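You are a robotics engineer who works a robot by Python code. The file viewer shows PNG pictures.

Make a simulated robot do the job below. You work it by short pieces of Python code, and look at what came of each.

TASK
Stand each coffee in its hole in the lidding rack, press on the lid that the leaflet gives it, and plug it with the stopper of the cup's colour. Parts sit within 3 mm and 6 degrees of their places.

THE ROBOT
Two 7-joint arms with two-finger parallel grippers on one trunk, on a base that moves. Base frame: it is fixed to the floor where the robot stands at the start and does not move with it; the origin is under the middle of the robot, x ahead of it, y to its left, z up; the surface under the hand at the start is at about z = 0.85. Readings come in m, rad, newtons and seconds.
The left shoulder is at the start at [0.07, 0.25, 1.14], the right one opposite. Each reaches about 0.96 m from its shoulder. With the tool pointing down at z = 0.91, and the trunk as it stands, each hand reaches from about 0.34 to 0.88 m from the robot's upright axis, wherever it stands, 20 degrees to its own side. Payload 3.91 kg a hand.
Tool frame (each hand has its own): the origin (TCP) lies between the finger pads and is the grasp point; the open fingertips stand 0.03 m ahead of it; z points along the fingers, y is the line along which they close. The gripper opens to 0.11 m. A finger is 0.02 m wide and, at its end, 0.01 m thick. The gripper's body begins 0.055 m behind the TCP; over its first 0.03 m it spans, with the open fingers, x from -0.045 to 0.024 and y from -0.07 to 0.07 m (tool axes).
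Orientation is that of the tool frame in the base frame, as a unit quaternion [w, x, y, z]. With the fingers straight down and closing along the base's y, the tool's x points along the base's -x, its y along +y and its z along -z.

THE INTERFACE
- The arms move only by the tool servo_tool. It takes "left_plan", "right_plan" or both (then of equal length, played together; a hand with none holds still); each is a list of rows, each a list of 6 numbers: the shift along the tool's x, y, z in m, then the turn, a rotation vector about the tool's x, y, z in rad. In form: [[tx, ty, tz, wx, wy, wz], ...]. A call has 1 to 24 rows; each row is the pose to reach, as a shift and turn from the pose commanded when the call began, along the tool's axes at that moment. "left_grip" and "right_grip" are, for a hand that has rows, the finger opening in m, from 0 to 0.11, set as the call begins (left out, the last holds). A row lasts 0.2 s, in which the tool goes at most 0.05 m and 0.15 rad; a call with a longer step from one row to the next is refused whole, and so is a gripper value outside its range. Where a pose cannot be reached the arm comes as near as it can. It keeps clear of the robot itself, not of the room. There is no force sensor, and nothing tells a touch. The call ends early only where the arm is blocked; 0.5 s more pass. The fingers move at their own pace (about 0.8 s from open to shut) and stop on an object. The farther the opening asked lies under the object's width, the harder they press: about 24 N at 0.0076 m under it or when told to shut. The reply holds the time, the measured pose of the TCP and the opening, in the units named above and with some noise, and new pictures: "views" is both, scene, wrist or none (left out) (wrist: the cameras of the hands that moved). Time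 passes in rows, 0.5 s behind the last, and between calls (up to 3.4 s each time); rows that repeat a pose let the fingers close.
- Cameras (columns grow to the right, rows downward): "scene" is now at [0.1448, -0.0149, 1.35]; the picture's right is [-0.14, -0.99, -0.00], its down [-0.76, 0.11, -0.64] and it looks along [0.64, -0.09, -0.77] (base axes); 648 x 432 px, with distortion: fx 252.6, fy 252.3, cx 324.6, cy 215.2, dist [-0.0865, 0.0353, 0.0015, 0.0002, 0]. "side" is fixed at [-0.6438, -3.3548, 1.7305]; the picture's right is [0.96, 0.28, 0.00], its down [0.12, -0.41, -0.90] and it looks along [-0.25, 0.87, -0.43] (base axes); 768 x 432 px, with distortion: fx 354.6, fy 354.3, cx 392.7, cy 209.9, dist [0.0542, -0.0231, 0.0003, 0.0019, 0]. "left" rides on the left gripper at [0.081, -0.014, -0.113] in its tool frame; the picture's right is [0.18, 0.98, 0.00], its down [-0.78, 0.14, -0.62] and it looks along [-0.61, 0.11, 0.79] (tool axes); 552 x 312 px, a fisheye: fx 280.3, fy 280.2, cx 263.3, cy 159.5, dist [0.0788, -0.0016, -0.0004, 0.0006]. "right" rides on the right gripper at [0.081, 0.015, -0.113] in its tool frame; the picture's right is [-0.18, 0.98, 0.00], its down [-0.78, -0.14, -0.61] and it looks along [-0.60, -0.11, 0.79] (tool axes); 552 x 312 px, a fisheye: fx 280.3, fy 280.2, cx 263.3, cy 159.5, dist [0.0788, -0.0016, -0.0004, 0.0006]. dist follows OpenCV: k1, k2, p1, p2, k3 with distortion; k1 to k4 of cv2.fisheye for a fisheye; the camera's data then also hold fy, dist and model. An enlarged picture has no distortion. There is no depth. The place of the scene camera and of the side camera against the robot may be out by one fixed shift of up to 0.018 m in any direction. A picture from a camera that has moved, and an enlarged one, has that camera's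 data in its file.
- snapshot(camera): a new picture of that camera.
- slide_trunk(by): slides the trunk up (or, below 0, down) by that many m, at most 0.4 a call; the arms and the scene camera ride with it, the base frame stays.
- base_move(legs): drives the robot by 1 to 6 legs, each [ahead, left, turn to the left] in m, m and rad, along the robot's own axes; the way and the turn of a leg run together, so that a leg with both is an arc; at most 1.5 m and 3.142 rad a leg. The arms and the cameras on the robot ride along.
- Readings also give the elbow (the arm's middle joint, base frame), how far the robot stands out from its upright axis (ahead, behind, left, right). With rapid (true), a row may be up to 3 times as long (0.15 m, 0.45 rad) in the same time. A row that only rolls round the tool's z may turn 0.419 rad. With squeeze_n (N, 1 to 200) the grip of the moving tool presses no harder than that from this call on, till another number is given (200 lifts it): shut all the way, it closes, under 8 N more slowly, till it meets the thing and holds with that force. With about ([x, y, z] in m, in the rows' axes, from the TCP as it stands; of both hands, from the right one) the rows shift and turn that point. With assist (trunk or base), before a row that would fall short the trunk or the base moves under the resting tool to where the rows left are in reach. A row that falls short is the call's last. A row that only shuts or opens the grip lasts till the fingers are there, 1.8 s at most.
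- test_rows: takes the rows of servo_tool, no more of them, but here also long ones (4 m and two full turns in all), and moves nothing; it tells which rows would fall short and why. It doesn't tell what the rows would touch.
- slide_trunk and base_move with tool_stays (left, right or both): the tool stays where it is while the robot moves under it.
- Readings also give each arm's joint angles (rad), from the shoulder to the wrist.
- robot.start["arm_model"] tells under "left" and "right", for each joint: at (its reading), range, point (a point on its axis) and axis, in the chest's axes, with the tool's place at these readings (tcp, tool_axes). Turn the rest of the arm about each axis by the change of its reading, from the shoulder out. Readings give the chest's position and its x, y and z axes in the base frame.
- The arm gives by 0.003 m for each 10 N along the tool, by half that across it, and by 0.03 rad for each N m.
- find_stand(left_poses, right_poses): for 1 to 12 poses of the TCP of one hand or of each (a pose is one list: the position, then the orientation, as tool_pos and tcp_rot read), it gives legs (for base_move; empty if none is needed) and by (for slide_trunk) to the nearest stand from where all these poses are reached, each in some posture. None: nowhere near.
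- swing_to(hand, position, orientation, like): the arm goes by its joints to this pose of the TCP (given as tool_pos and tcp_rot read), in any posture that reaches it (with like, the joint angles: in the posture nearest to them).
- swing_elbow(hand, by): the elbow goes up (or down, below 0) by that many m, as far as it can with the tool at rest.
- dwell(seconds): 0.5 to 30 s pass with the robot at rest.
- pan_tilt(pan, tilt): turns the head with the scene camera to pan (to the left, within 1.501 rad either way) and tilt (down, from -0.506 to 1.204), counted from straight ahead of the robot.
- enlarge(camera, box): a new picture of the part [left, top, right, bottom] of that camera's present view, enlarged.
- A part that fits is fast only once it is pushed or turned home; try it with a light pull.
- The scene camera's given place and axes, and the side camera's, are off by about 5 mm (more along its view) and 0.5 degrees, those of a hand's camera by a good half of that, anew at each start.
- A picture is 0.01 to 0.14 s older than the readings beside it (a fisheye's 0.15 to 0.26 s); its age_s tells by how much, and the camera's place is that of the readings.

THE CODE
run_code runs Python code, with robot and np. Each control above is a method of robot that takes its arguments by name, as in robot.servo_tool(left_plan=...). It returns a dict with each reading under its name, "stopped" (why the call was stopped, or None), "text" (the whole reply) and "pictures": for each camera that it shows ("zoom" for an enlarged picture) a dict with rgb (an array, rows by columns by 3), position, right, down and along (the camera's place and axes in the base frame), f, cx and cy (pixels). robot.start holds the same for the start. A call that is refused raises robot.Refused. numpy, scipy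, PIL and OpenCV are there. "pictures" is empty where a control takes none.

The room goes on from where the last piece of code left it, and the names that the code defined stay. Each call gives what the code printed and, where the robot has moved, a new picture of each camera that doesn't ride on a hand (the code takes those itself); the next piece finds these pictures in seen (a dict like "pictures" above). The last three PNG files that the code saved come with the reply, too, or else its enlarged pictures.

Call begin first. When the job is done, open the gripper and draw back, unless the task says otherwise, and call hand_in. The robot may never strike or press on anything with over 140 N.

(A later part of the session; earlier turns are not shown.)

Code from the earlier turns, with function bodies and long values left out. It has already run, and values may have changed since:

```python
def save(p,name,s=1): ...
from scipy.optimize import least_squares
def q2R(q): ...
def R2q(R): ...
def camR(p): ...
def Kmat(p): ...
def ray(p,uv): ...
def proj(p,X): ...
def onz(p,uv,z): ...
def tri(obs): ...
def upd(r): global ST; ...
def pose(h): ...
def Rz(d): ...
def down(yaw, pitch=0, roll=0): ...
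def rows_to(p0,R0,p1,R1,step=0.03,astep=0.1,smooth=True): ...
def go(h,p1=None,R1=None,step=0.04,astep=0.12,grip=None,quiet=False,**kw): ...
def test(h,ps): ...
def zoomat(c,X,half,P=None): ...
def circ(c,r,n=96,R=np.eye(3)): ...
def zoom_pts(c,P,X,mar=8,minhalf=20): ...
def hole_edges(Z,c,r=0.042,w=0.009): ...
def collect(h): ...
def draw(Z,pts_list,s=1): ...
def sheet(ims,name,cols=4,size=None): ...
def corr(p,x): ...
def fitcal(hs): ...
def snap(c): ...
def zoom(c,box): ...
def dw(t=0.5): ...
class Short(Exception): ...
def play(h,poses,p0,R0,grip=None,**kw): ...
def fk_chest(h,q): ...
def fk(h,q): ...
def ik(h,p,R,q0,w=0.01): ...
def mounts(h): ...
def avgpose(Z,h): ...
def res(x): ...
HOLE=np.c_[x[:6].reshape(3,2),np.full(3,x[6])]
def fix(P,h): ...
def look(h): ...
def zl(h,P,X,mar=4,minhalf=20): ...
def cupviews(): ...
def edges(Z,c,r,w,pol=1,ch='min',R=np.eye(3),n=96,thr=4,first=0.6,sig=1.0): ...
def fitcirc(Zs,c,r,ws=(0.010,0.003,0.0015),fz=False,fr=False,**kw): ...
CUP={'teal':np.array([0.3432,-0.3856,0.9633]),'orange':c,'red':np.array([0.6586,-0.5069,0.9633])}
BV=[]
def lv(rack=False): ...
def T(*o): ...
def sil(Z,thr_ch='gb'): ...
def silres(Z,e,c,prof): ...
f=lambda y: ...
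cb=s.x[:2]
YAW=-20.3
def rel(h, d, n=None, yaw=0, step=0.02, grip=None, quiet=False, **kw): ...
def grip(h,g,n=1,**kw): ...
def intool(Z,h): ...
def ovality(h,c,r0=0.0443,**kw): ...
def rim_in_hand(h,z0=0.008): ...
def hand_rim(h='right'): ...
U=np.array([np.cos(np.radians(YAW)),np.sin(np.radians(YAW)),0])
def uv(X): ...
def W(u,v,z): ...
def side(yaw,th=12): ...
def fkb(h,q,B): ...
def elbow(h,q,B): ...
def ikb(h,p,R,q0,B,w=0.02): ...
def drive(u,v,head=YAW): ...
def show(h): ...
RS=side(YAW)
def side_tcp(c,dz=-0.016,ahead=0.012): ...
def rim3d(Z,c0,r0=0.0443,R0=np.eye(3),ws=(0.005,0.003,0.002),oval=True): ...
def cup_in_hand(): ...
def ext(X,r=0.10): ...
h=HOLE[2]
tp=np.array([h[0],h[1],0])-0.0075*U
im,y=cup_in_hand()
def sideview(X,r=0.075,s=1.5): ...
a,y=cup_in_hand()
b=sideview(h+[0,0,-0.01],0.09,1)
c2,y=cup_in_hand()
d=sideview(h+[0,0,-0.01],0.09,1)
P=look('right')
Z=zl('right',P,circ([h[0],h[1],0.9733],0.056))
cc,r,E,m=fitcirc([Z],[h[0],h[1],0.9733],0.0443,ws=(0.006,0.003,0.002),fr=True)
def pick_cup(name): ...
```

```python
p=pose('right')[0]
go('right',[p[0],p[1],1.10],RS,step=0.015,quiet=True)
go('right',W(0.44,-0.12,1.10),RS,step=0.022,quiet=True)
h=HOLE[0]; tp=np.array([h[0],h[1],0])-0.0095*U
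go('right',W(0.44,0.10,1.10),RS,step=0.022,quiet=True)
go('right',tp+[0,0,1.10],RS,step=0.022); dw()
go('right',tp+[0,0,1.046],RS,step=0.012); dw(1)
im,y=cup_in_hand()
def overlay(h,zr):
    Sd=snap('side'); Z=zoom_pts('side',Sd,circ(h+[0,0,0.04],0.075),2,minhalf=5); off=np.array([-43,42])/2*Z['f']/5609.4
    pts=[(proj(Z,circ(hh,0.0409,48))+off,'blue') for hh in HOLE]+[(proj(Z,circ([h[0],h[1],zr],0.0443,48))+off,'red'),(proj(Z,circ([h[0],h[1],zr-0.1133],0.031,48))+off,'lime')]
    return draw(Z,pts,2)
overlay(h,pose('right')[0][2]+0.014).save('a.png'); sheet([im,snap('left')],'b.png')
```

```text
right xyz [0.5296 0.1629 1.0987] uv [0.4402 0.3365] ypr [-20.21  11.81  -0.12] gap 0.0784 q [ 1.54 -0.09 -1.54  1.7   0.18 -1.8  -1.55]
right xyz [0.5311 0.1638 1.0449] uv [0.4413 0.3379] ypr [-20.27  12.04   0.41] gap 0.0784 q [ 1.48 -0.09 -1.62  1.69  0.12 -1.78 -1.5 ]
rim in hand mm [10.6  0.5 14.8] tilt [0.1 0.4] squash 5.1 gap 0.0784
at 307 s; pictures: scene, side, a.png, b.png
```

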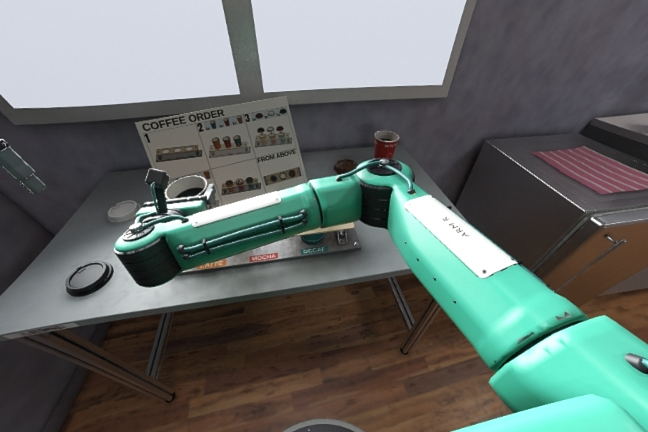

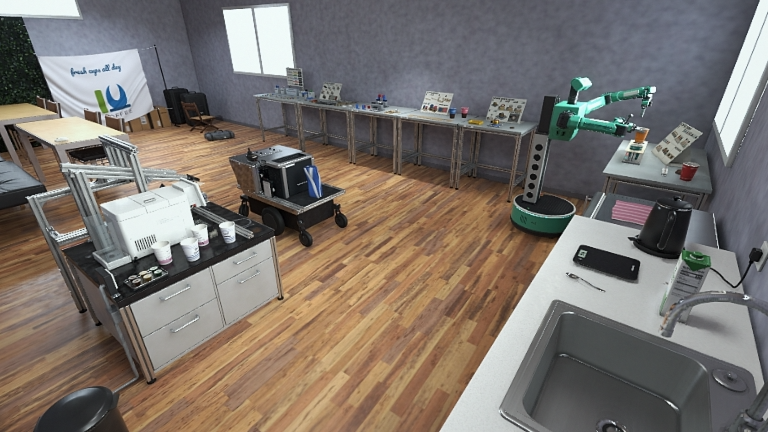

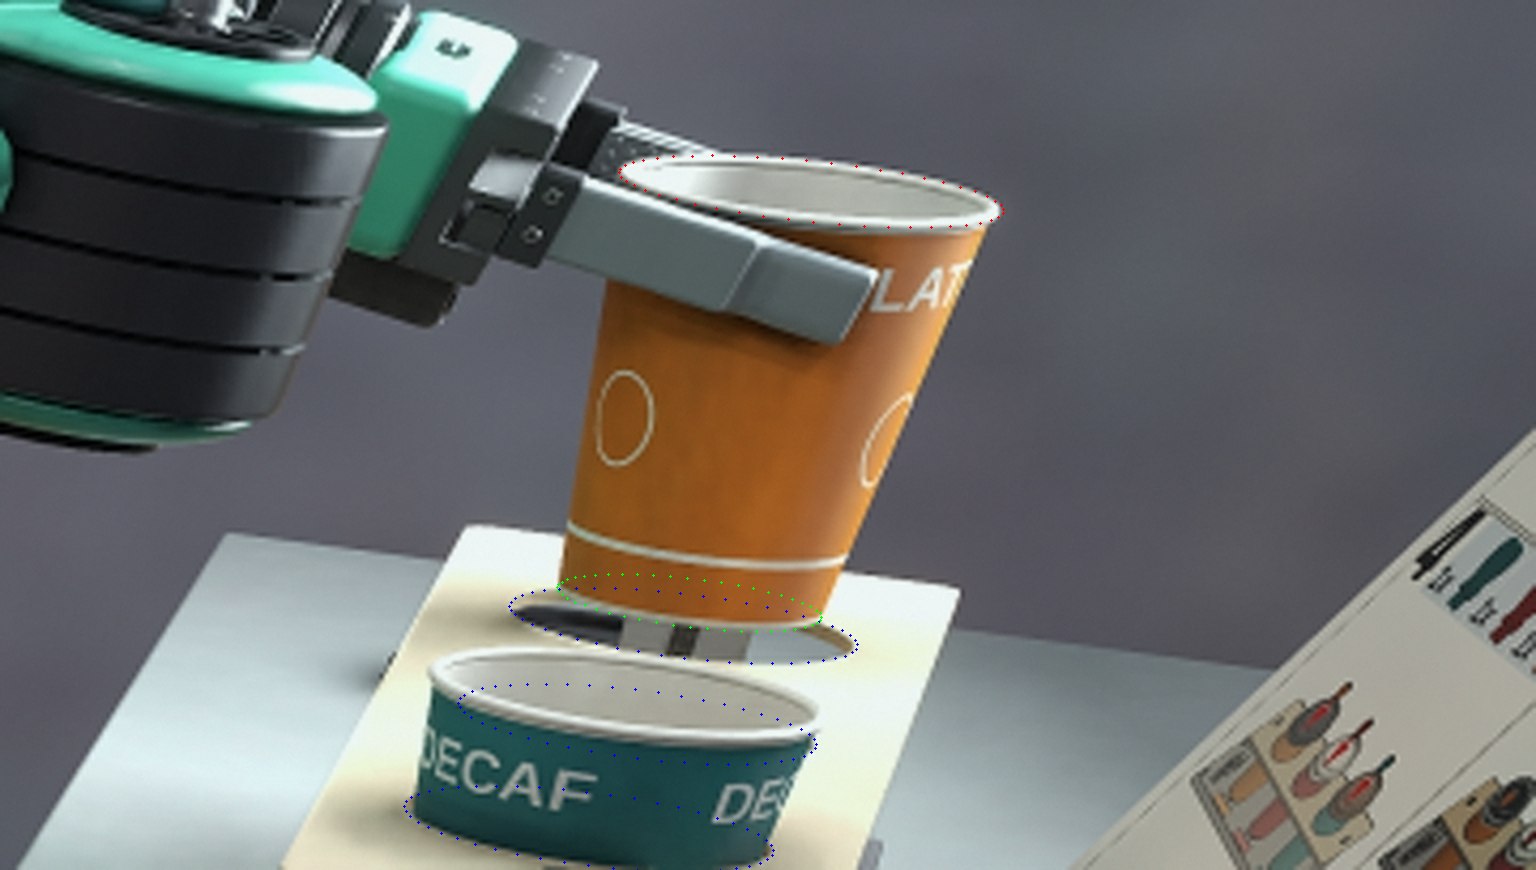

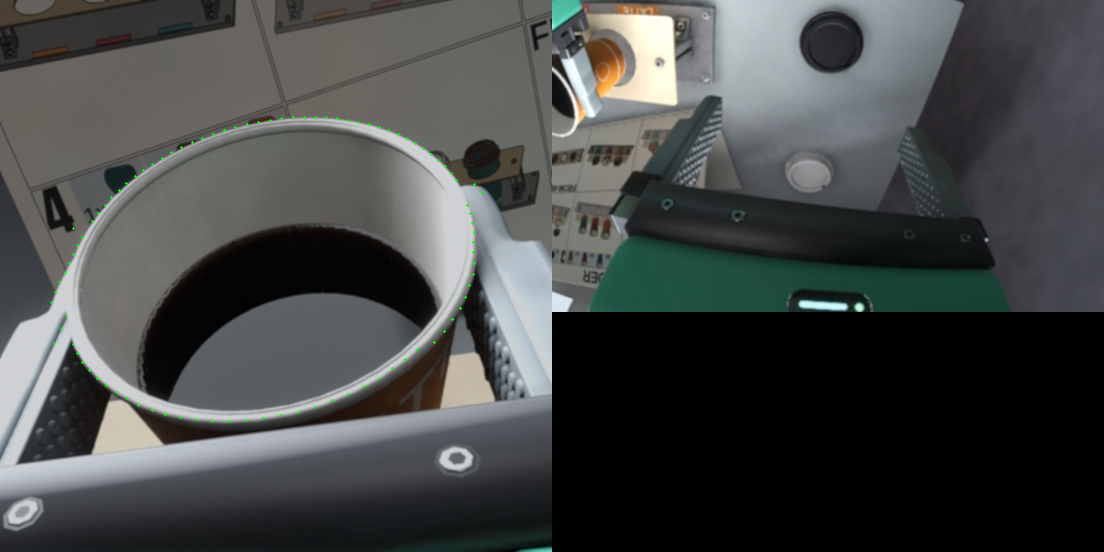

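```python
def put_cup(h,tp):
    go('right',tp+[0,0,0.972],RS,step=0.01); dw()
    go('right',tp+[0,0,0.9605],RS,step=0.003); dw()
    a,y=cup_in_hand(); b=sideview(h+[0,0,-0.01],0.09,1)
    grip('right',0.083,n=2); grip('right',0.088,n=2); dw(); grip('right',0.102,n=2)
    rel('right',[0,0,0.06],step=0.015)
    d=sideview(h+[0,0,-0.01],0.09,1)
    go('right',np.array([h[0],h[1],1.04])-0.08*U,RS); dw()
    P=look('right'); Z=zl('right',P,circ([h[0],h[1],0.9747],0.056)); cc,r,E,m=fitcirc([Z],[h[0],h[1],0.9747],0.0443,ws=(0.006,0.003,0.002),fz=True); print(cc,h,r,m)
    sheet([a,b,draw(Z,[(E[0],'lime'),(proj(Z,circ(cc,r)),'red')]),d],'a.png',2)
put_cup(h,tp)
```

```text
right xyz [0.532  0.1647 0.9719] uv [0.4418 0.339 ] ypr [-20.45  12.25  -0.26] gap 0.0784 q [ 1.38 -0.1  -1.72  1.64  0.03 -1.74 -1.41]
right xyz [0.5316 0.1626 0.9618] uv [0.4422 0.3369] ypr [-20.45  11.82  -0.17] gap 0.0784 q [ 1.36 -0.1  -1.74  1.64  0.01 -1.74 -1.4 ]
rim in hand mm [13.2  1.2 11.9] tilt [-0.1 -1.8] squash 1.5 gap 0.0784
right xyz [0.5308 0.1629 0.9613] uv [0.4413 0.3369] ypr [-20.55  11.89  -0.07] gap 0.0837 q [ 1.36 -0.1  -1.73  1.63  0.01 -1.74 -1.4 ]
right xyz [0.5308 0.1625 0.9609] uv [0.4415 0.3366] ypr [-20.39  11.9   -0.09] gap 0.0886 q [ 1.36 -0.1  -1.74  1.63  0.02 -1.74 -1.4 ]
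right xyz [0.5314 0.163  0.9616] uv [0.4418 0.3372] ypr [-20.48  12.04   0.03] gap 0.1013 q [ 1.36 -0.1  -1.73  1.63  0.02 -1.74 -1.4 ]
right xyz [0.5302 0.1631 1.0199] uv [0.4407 0.3369] ypr [-20.48  12.04   0.03] gap 0.1013 q [ 1.44 -0.09 -1.66  1.68  0.09 -1.77 -1.46]
right xyz [0.4662 0.1882 1.041 ] uv [0.372  0.3383] ypr [-20.32  12.04   0.01] gap 0.1013 q [ 1.45 -0.13 -1.64  1.82  0.1  -1.96 -1.46]
[0.5424 0.1586 0.9747] [0.5404 0.1604 0.9393] 0.044071892293663394 0.5061826227219547
at 318 s; pictures: scene, side, a.png
```

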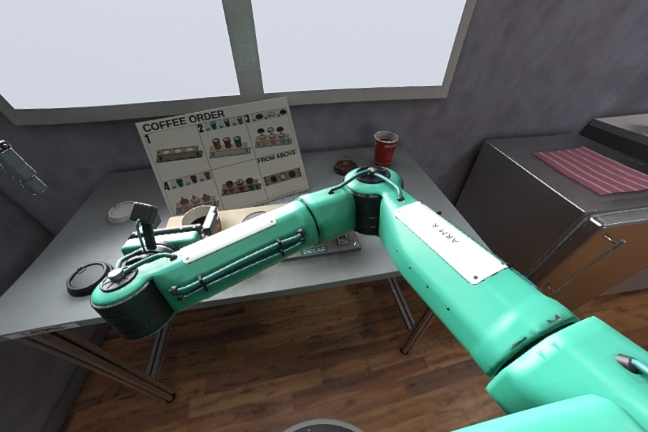

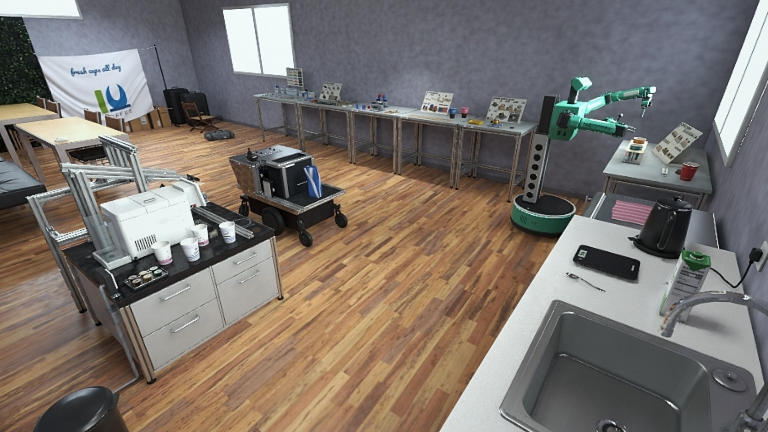

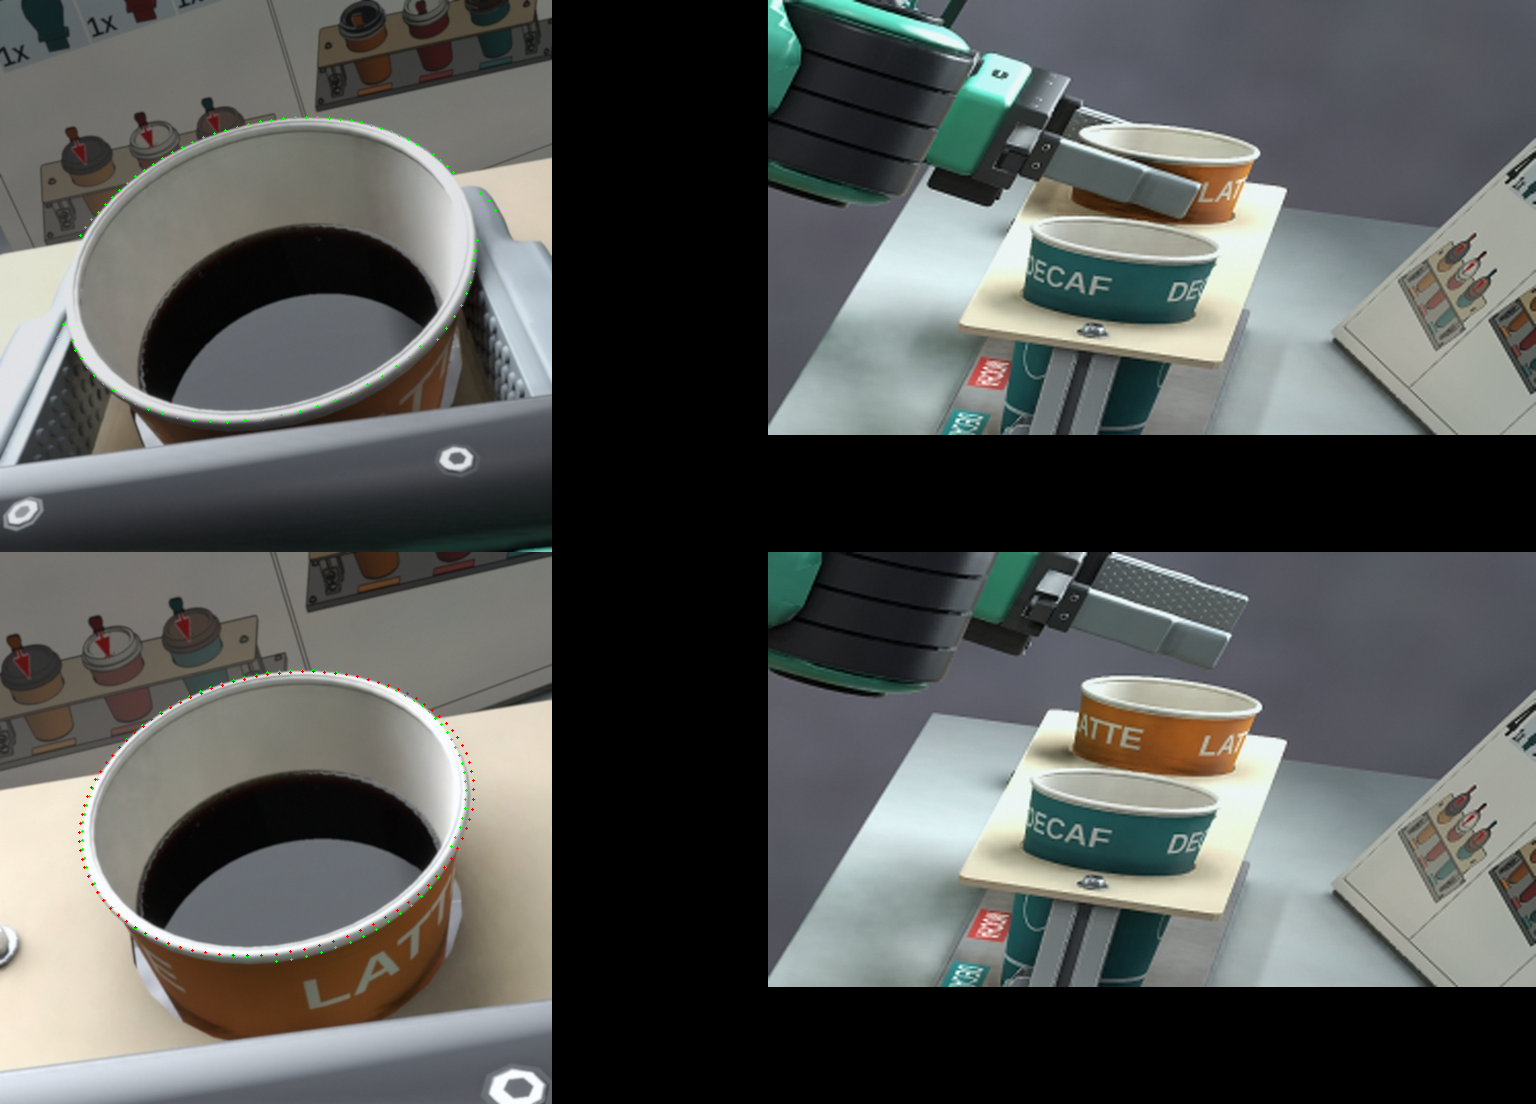

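```python
go('right',W(0.40,0.30,1.09),RS,quiet=True)
go('right',W(0.44,-0.05,1.09),RS,quiet=True)
go('right',W(0.52,-0.24,1.08),RS,quiet=True)
pick_cup('red')
```

```text
right xyz [ 0.5788 -0.4773  1.0349] uv [ 0.7084 -0.2468] ypr [-20.78  11.7   -0.33] gap 0.1102 q [ 1.46  0.91 -1.57  1.36  0.19 -0.48 -1.74]
[ 0.6584 -0.5056  0.9633] [ 0.6586 -0.5069  0.9633] 0.04455709026765823 0.2888351671765446
right xyz [ 0.6498 -0.5032  0.9465] uv [ 0.784  -0.2465] ypr [-20.16  11.93   0.14] gap 0.1102 q [ 1.29  0.66 -1.45  0.9  -0.   -0.24 -1.66]
rim in hand mm [ 7.6 -0.2 17.7] tilt [0.6 0.4] squash 1.8 gap 0.1102
right xyz [ 0.6496 -0.5037  0.9461] uv [ 0.784 -0.247] ypr [-20.09  11.92   0.21] gap 0.0901 q [ 1.3   0.66 -1.45  0.9  -0.   -0.24 -1.66]
right xyz [ 0.6495 -0.5035  0.9461] uv [ 0.7838 -0.2469] ypr [-20.03  11.84  -0.29] gap 0.0851 q [ 1.29  0.66 -1.45  0.9  -0.   -0.24 -1.66]
right xyz [ 0.6484 -0.5035  0.9457] uv [ 0.7828 -0.2473] ypr [-20.21  12.09  -0.23] gap 0.0789 q [ 1.3   0.66 -1.46  0.91  0.   -0.24 -1.66]
rim in hand mm [11.   0.5 15.2] tilt [ 0.2 -1.2] squash 3.0 gap 0.0789
right xyz [ 0.6501 -0.5028  0.9591] uv [ 0.7842 -0.246 ] ypr [-20.2   12.16  -0.22] gap 0.0789 q [ 1.33  0.67 -1.5   0.92  0.05 -0.25 -1.67]
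rim in hand mm [11.4  0.6 14.8] tilt [ 0.2 -1.5] squash 2.6 gap 0.0789
at 337 s; pictures: scene, side, a.png
```

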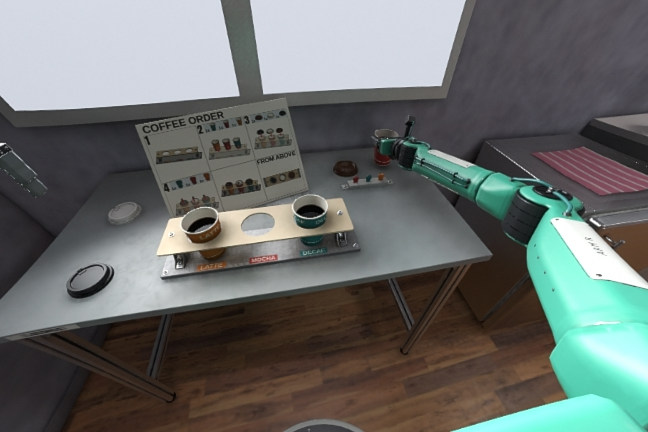

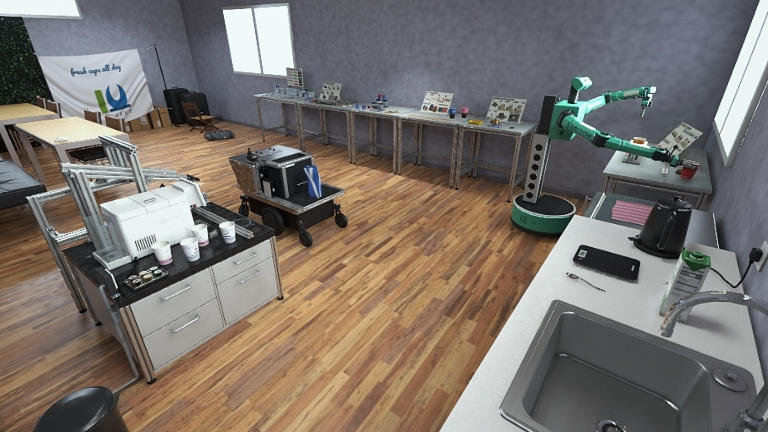

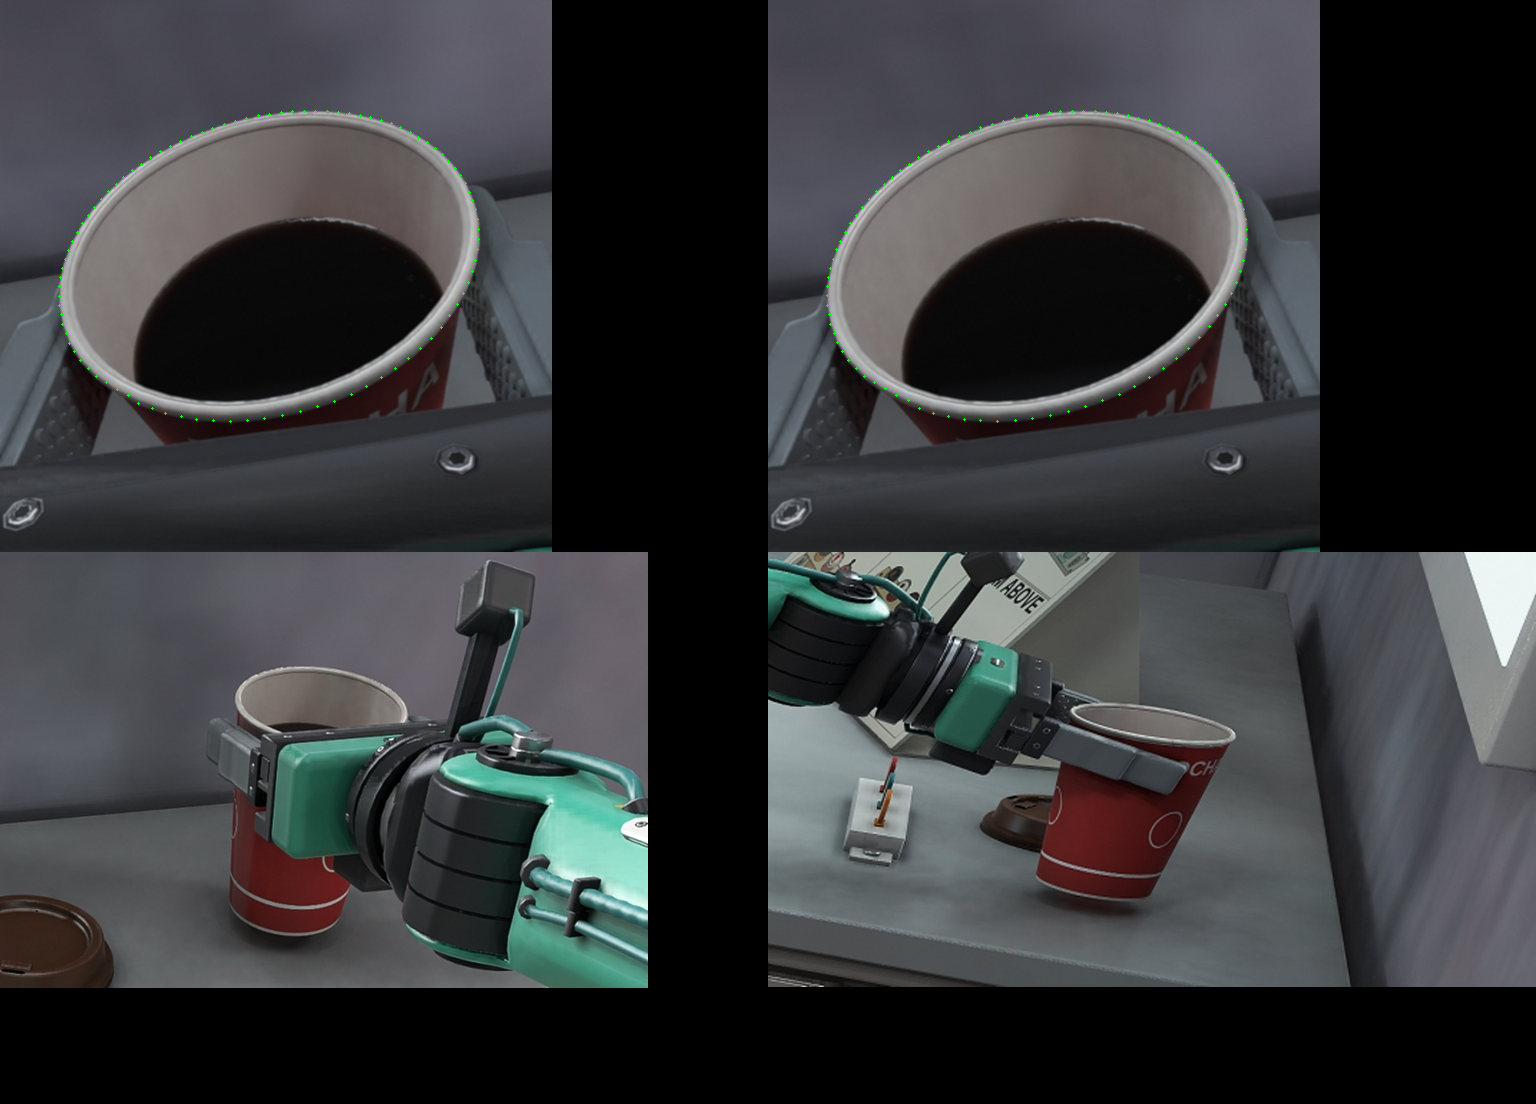

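```python
p=pose('right')[0]
go('right',p-0.02*U+[0,0,0.14],RS,step=0.015,quiet=True)
go('right',W(0.52,-0.22,1.10),RS,step=0.022,quiet=True)
go('right',W(0.44,-0.02,1.10),RS,step=0.022,quiet=True)
h=HOLE[1]; tp=np.array([h[0],h[1],0])-0.0102*U
go('right',tp+[0,0,1.10],RS,step=0.022); dw()
go('right',tp+[0,0,1.044],RS,step=0.012); dw(1)
im,y=cup_in_hand()
overlay(h,pose('right')[0][2]+0.0165).save('a.png'); im.save('b.png')
```

```text
right xyz [0.4864 0.042  1.1012] uv [0.4416 0.2081] ypr [-20.32  12.2    0.04] gap 0.0789 q [ 1.66  0.23 -1.64  2.01  0.28 -1.77 -1.44]
right xyz [0.487  0.0448 1.0427] uv [0.4412 0.211 ] ypr [-20.32  12.2    0.04] gap 0.0789 q [ 1.58  0.22 -1.73  2.    0.18 -1.76 -1.38]
rim in hand mm [10.4  0.5 16.6] tilt [-0.   0.6] squash 4.1 gap 0.0789
at 356 s; pictures: scene, side, a.png, b.png
```

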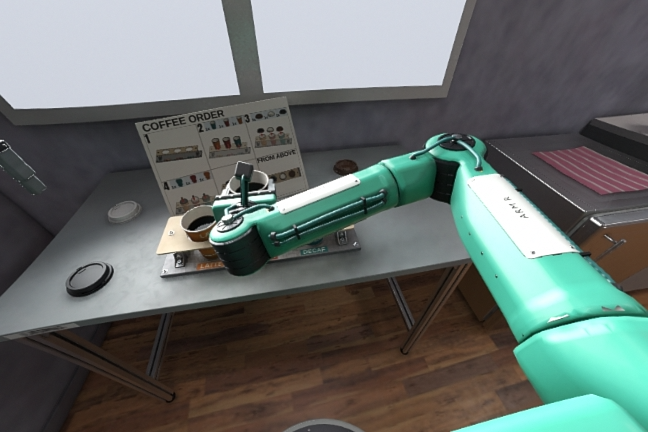

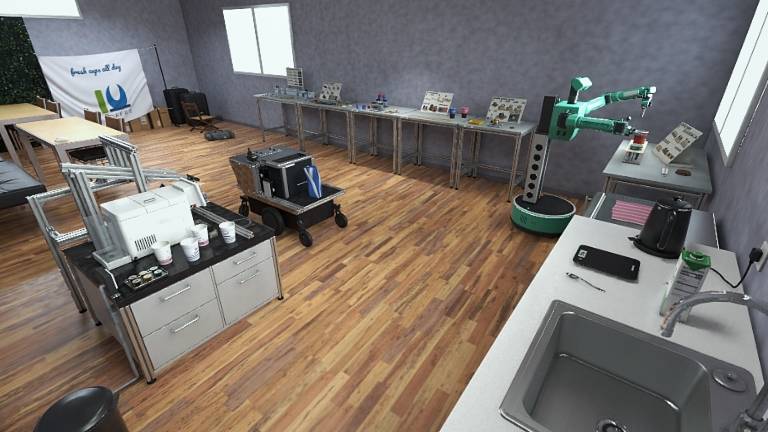

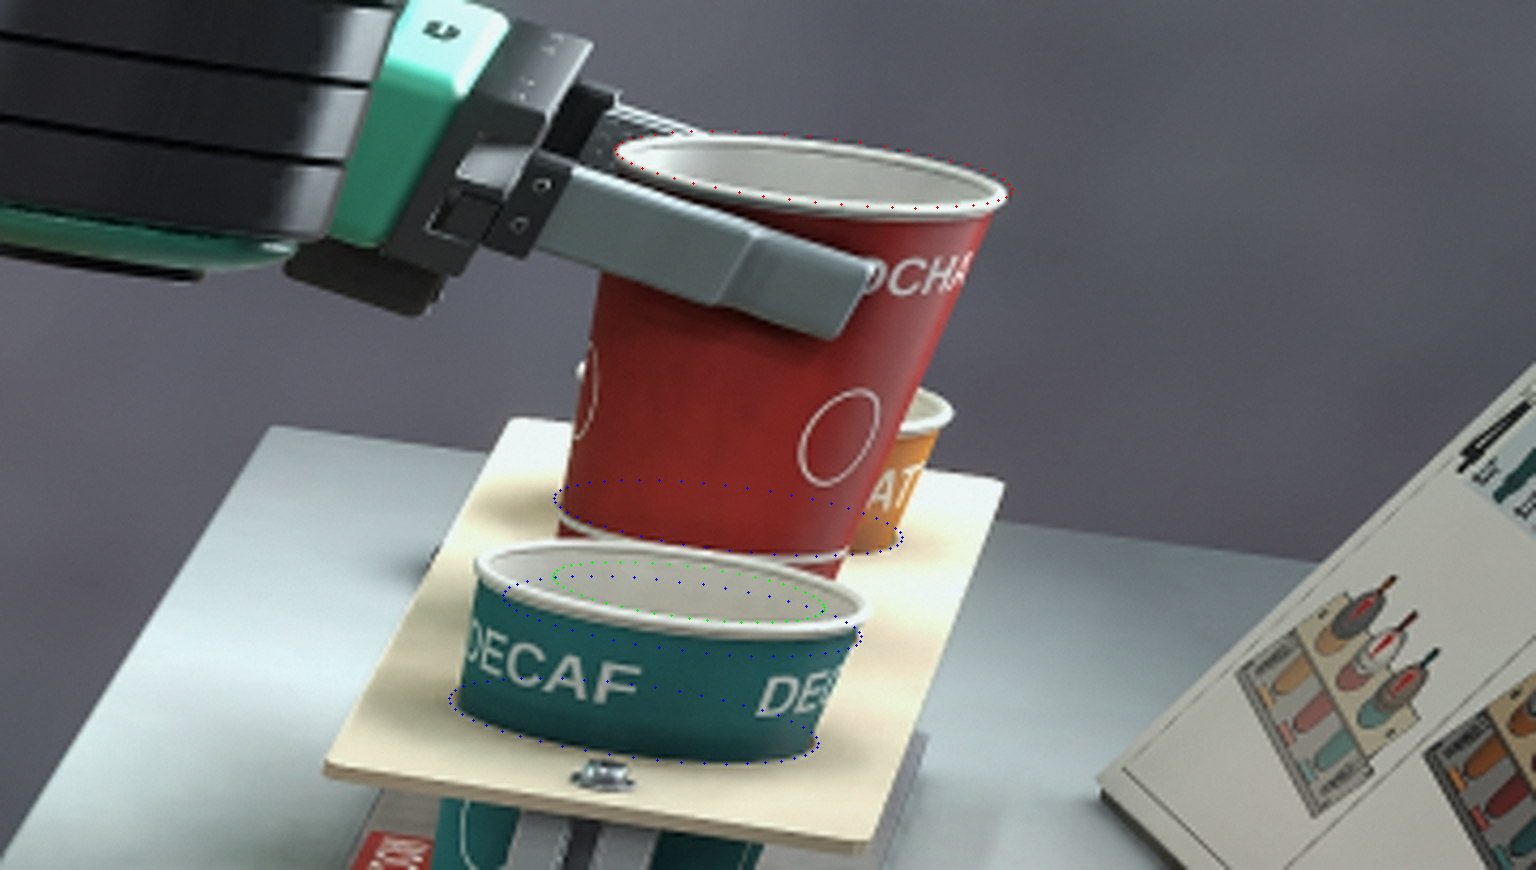

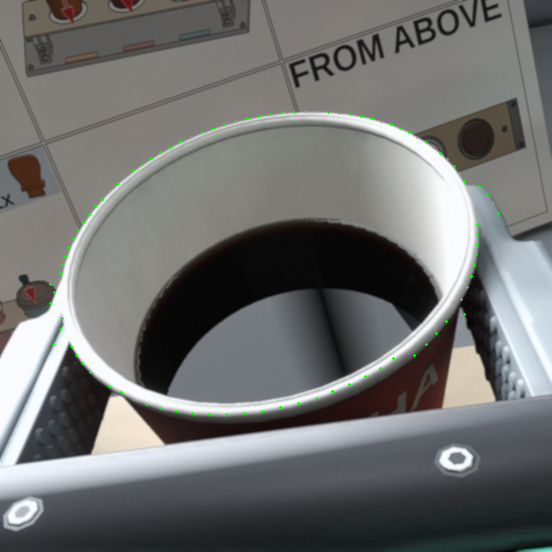

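```python
go('right',tp+[0,0,0.972],RS,step=0.01); dw()
go('right',tp+[0,0,0.9590],RS,step=0.003); dw()
a,y=cup_in_hand(); b=sideview(h+[0,0,-0.01],0.09,1)
grip('right',0.083,n=2); grip('right',0.088,n=2); dw(); grip('right',0.100,n=2)
c2,y=cup_in_hand()
rel('right',[0,0,0.06],step=0.015)
d=sideview(h+[0,0,-0.01],0.09,1)
sheet([a,b,c2,d],'a.png',2)
go('right',W(0.42,0.20,1.10),RS,quiet=True)
go('right',W(0.44,-0.15,1.14),RS)
```

```text
right xyz [0.4846 0.0442 0.9715] uv [0.4392 0.2096] ypr [-20.58  11.84   0.25] gap 0.0789 q [ 1.49  0.2  -1.85  1.96  0.06 -1.74 -1.28]
right xyz [0.4878 0.0445 0.9587] uv [0.4421 0.211 ] ypr [-20.53  11.92  -0.23] gap 0.0789 q [ 1.47  0.19 -1.87  1.94  0.04 -1.73 -1.27]
rim in hand mm [ 9.   0.2 18. ] tilt [0.1 1.8] squash 6.4 gap 0.0789
right xyz [0.4866 0.0435 0.9598] uv [0.4413 0.2096] ypr [-20.12  11.99  -0.18] gap 0.0826 q [ 1.47  0.2  -1.87  1.94  0.04 -1.73 -1.27]
right xyz [0.4881 0.0427 0.9599] uv [0.443  0.2094] ypr [-20.07  12.06  -0.09] gap 0.0875 q [ 1.47  0.2  -1.87  1.94  0.05 -1.73 -1.27]
right xyz [0.4873 0.0431 0.9597] uv [0.4421 0.2095] ypr [-20.14  11.96  -0.02] gap 0.0994 q [ 1.47  0.2  -1.86  1.94  0.05 -1.73 -1.27]
rim in hand mm [ 7.2  0.2 19.3] tilt [0.4 2.6] squash 5.8 gap 0.0994
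right xyz [0.4863 0.0419 1.0214] uv [0.4416 0.208 ] ypr [-20.14  12.12   0.01] gap 0.0994 q [ 1.55  0.22 -1.77  1.99  0.14 -1.74 -1.34]
right xyz [ 0.3599 -0.2914  1.138 ] uv [ 0.4386 -0.1484] ypr [-20.55  11.89  -0.07] gap 0.0994 q [ 1.73  1.27 -1.63  2.34  0.35 -1.1  -1.72]
at 371 s; pictures: scene, side, a.png
```

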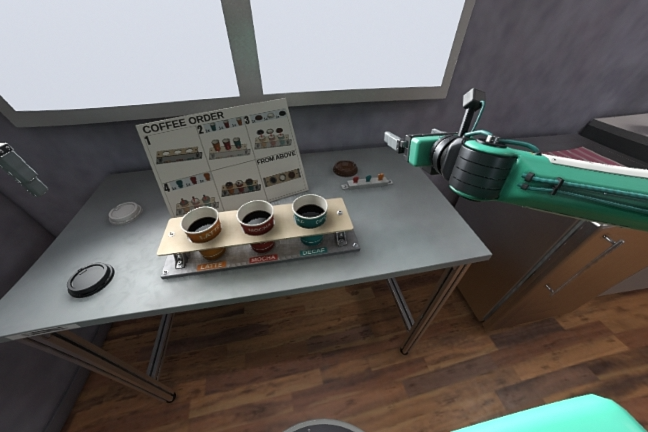

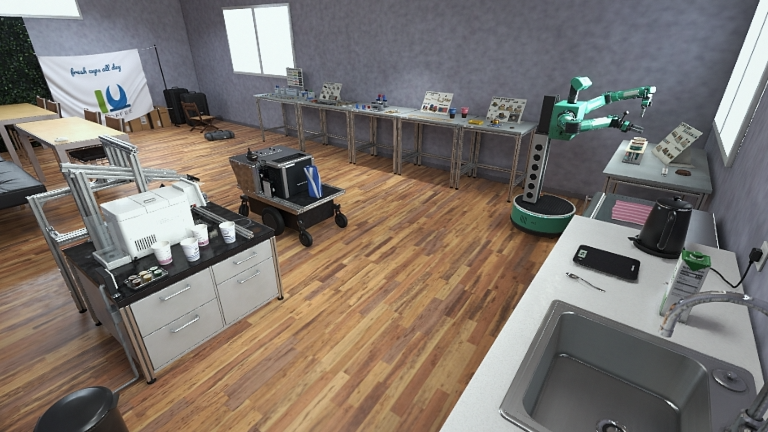

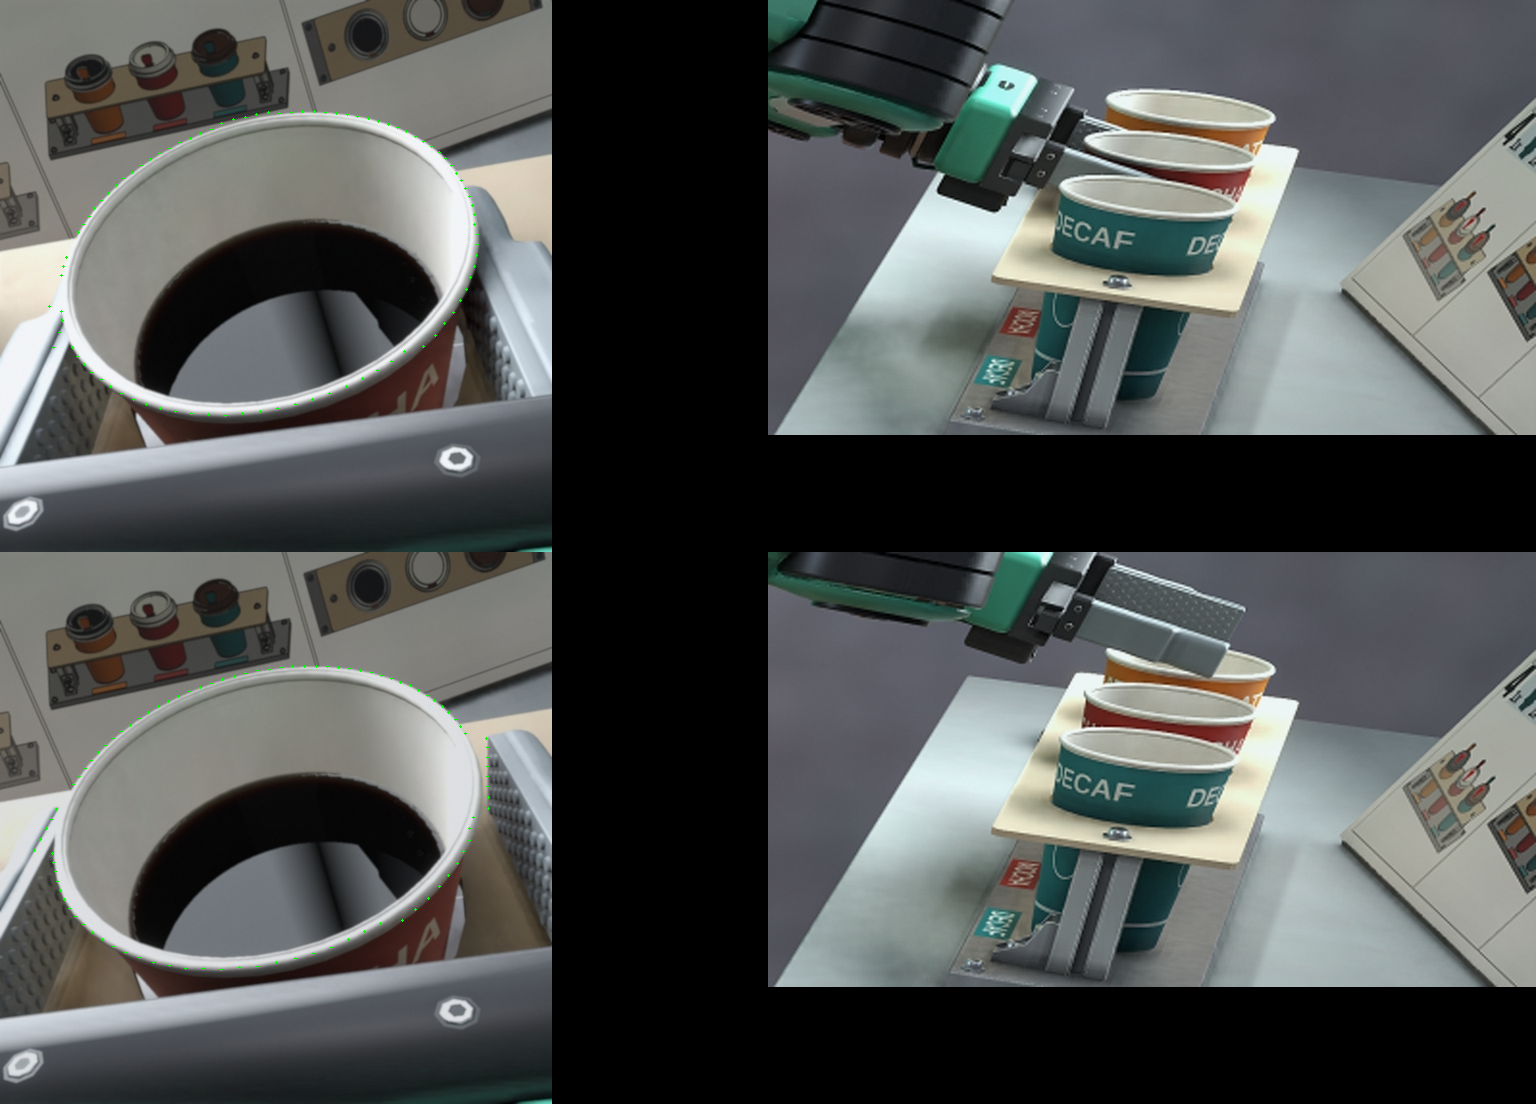

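```python
go('right',W(0.40,-0.15,1.12),down(YAW+180,-35),quiet=True,grip=0.11)
go('right',W(0.36,-0.15,1.12),down(YAW+120),quiet=True)
go('right',W(0.32,-0.15,1.12),down(YAW+20))
drive(0.0,0.17); upd(robot.pan_tilt(pan=0.0,tilt=0.87)); show('right'); show('left')
RIM=[np.array([h[0],h[1],0.9747]) for h in HOLE]
RV2=[[],[],[]]
def oval_fit(Zs,c,fz=False):
    cc,r,E,m=fitcirc(Zs,c,0.044,ws=(0.005,0.0035),fz=True)
    def f(k):
        out=[]
        for Z,e in zip(Zs,E):
            d=onz(Z,e,c[2] if fz else k[2])[:,:2]-k[:2]; a=np.arctan2(d[:,1],d[:,0])
            out.append((np.linalg.norm(d,axis=1)-k[3]-k[4]*np.cos(2*a)-k[5]*np.sin(2*a))*1000)
        return np.r_[np.concatenate(out),k[2]-c[2]]
    s=least_squares(f,np.r_[cc,r,0,0],loss='cauchy',f_scale=0.3,x_scale=1e-3); k=s.x
    print('uv',uv(k[:3])[0],'r %.2f oval %.2f at %.0f med %.2f'%(k[3]*1000,np.hypot(k[4],k[5])*1000,np.degrees(np.arctan2(k[5],k[4]))/2,np.median(np.abs(s.fun))))
    return k[:3],E
def rimviews(h):
    dw(); P=look(h)
    for j,c in enumerate(RIM):
        q=proj(P,circ(c,0.047))
        if q[:,0].min()<0 or q[:,0].max()>552 or q[:,1].min()<0 or q[:,1].max()>175: continue
        RV2[j].append(zl(h,P,circ(c,0.056))); print(j,end=' '); oval_fit([RV2[j][-1]],c,True)
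for p,R in [(W(0.445,0.08,1.10),down(YAW)),(W(0.445,0.21,1.10),down(YAW)),(W(0.445,0.33,1.10),down(YAW))]:
    go('right',p,R); rimviews('right')
print(uv(HOLE))
sheet([Z for v in RV2 for Z in v],'a.png',4,400)
```

```text
right xyz [ 0.2473 -0.2516  1.1203] uv [ 0.3192 -0.1502] ypr [-0.46  0.23 -0.12] gap 0.1097 q [ 2.09  1.1  -1.72  2.05  1.93 -1.75  0.62]
base [-0.0017  0.1738  0.    ] -19.99622705006573 None
right xyz [ 0.3929 -0.2943  1.1186] uv [ 0.4706 -0.1397] ypr [-0.46  0.23 -0.12] gap 0.1097 q [ 2.1   1.11 -1.72  2.05  1.93 -1.75  0.62]
left xyz [0.7332 0.3879 1.1503] uv [0.5531 0.6182] ypr [-19.81   0.     0.  ] gap 0.1101 q [ 2.05  1.12 -1.7   1.63 -1.34  1.86 -2.62]
right xyz [ 0.4467 -0.0803  1.1019] uv [0.4468 0.0797] ypr [-20.28  -0.25  -0.07] gap 0.1097 q [ 2.09  0.6  -1.72  2.06  2.   -1.5   1.43]
2 uv [0.452  0.0798 0.9747] r 43.75 oval 0.62 at -22 med 0.05
right xyz [0.4886 0.0459 1.1016] uv [0.4423 0.2126] ypr [-20.28   0.6    0.12] gap 0.1097 q [ 2.05  0.26 -1.68  1.86  2.03 -1.46  1.56]
0 uv [0.452  0.3382 0.9747] r 43.75 oval 0.70 at -7 med 0.11
1 uv [0.4521 0.2103 0.9747] r 43.89 oval 0.61 at -20 med 0.06
2 uv [0.4518 0.0801 0.9747] r 43.99 oval 0.47 at -35 med 0.04
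right xyz [0.5332 0.1517 1.1   ] uv [0.4475 0.3273] ypr [-20.28  -0.15  -0.21] gap 0.1097 q [ 2.05 -0.03 -1.68  1.59  2.04 -1.46  1.57]
0 uv [0.4526 0.3367 0.9747] r 43.59 oval 0.64 at -25 med 0.05
1 uv [0.4529 0.2087 0.9747] r 43.93 oval 0.34 at -33 med 0.06
2 uv [0.4525 0.0783 0.9747] r 44.24 oval 0.35 at -57 med 0.07
[[0.4512 0.3379 0.9393]
 [0.4512 0.2099 0.9393]
 [0.4513 0.082  0.9393]]
at 391 s; pictures: scene, side, a.png
```

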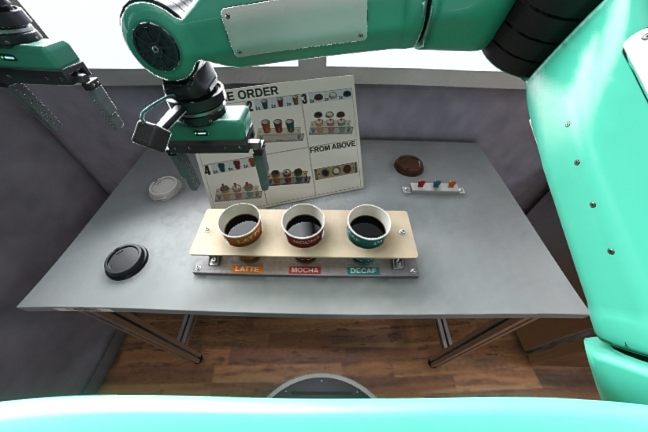

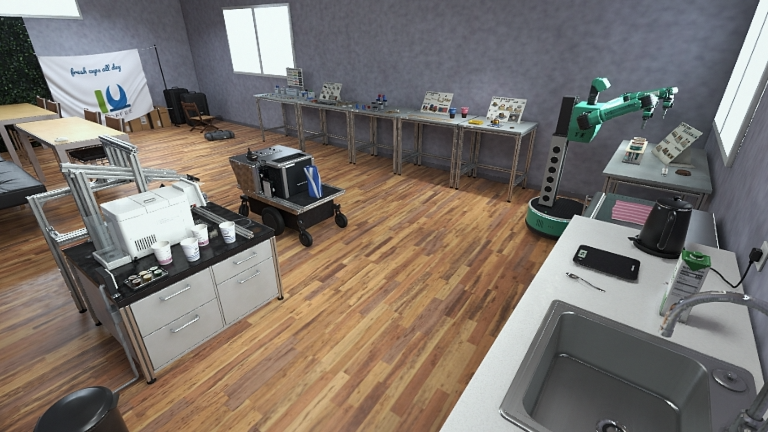

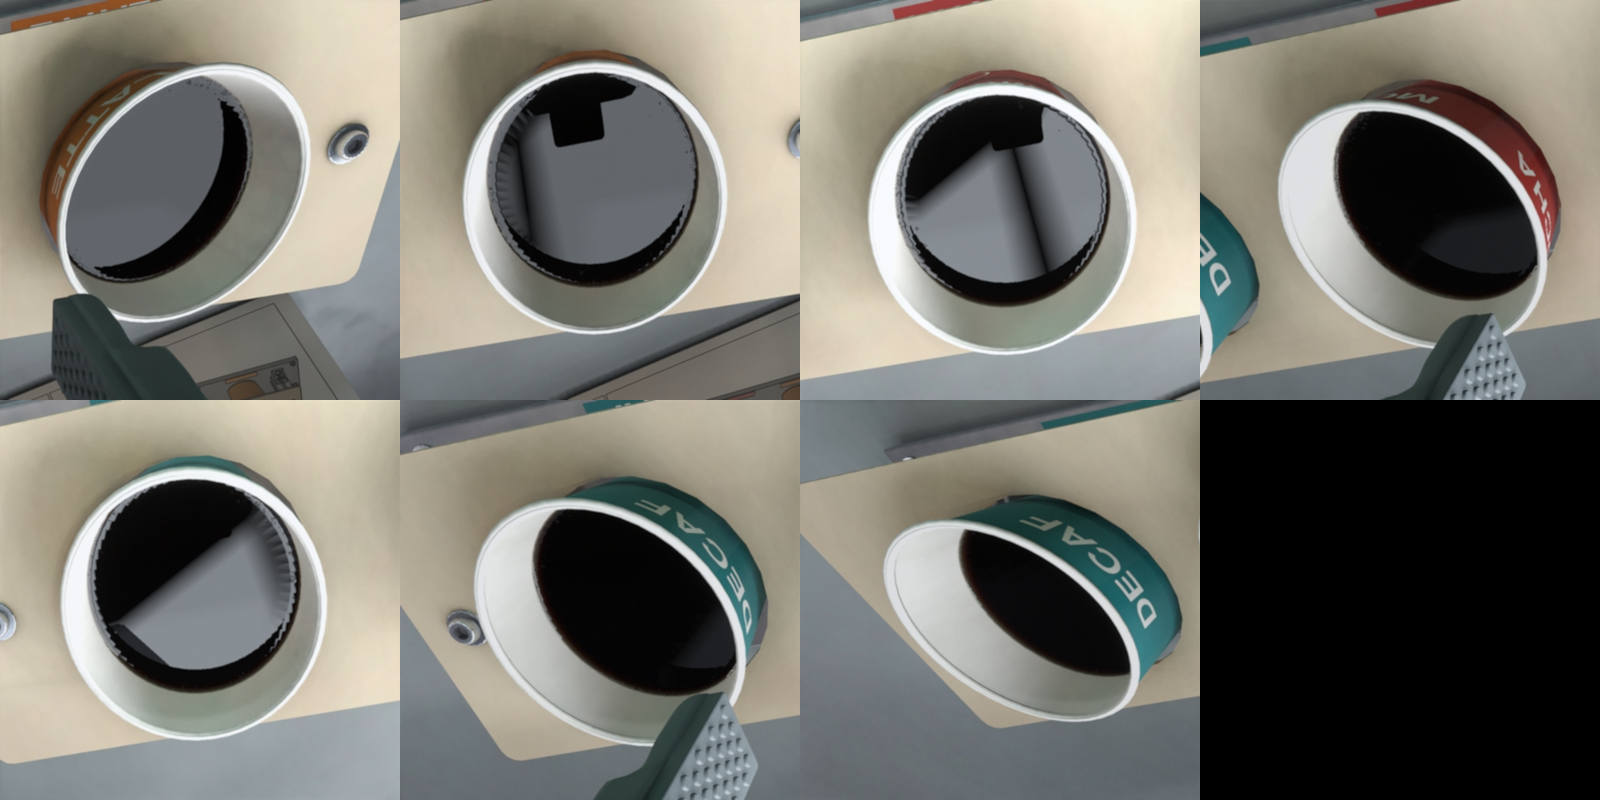

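```python
def ring_fit(Zs,c,r,z,pol,near_only,ws=(0.002,0.0012,0.0008)):
    for w in ws:
        E=[]
        for Z in Zs:
            e=edges(Z,[c[0],c[1],z],r,w,pol=pol,ch='mean',thr=1.0,first=0.9,n=120); X=onz(Z,e,z)[:,:2]-c; d=Z['position'][:2]-c
            if near_only: e=e[(X@d)/np.linalg.norm(X,axis=1)/np.linalg.norm(d)>0.1]
            E.append(e)
        s=least_squares(lambda y:np.concatenate([(np.linalg.norm(onz(Z,e,y[1])[:,:2]-c,axis=1)-y[0])*1000 for Z,e in zip(Zs,E)]),[r,z],loss='cauchy',f_scale=0.2,x_scale=1e-3); r,z=s.x
    print(round(r,4),round(z,4),np.median(np.abs(s.fun)).round(2)); return r,z
A_=[ring_fit(BV,cb,0.0415,0.8595,-1,True),ring_fit(BV,cb,0.0452,0.859,1,True),ring_fit(BV,cb,0.0395,0.871,1,True),ring_fit(BV,cb,0.0338,0.871,-1,False)]
sheet([draw(Z,[(proj(Z,circ([*cb,z],r,48)),col) for (r,z),col in zip(A_,['red','yellow','cyan','lime'])],1.6) for Z in BV[:2]],'a.png',2)
go('right',W(0.45,0.0,1.12),down(YAW),quiet=True)
go('right',W(0.62,-0.12,1.08),down(-45.4),quiet=True)
test('right',[([cb[0],cb[1],0.98],down(-45.4)),([cb[0],cb[1],0.889],down(-45.4))])
print('leaflet corners',uv([[0.65,-0.175,0.854],[0.7885,-0.1983,1.114]]),'lid',uv([*cb,0.87]))
```

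```text
0.0419 0.8591 0.1
0.0453 0.8588 0.1
0.0392 0.8686 0.18
0.0337 0.8696 0.15
every row is in reach
leaflet corners [[0.6703 0.0614 0.854 ]
 [0.8083 0.0876 1.114 ]] lid [[ 0.7782 -0.0981  0.87  ]]
at 397 s; pictures: scene, side, a.png
```

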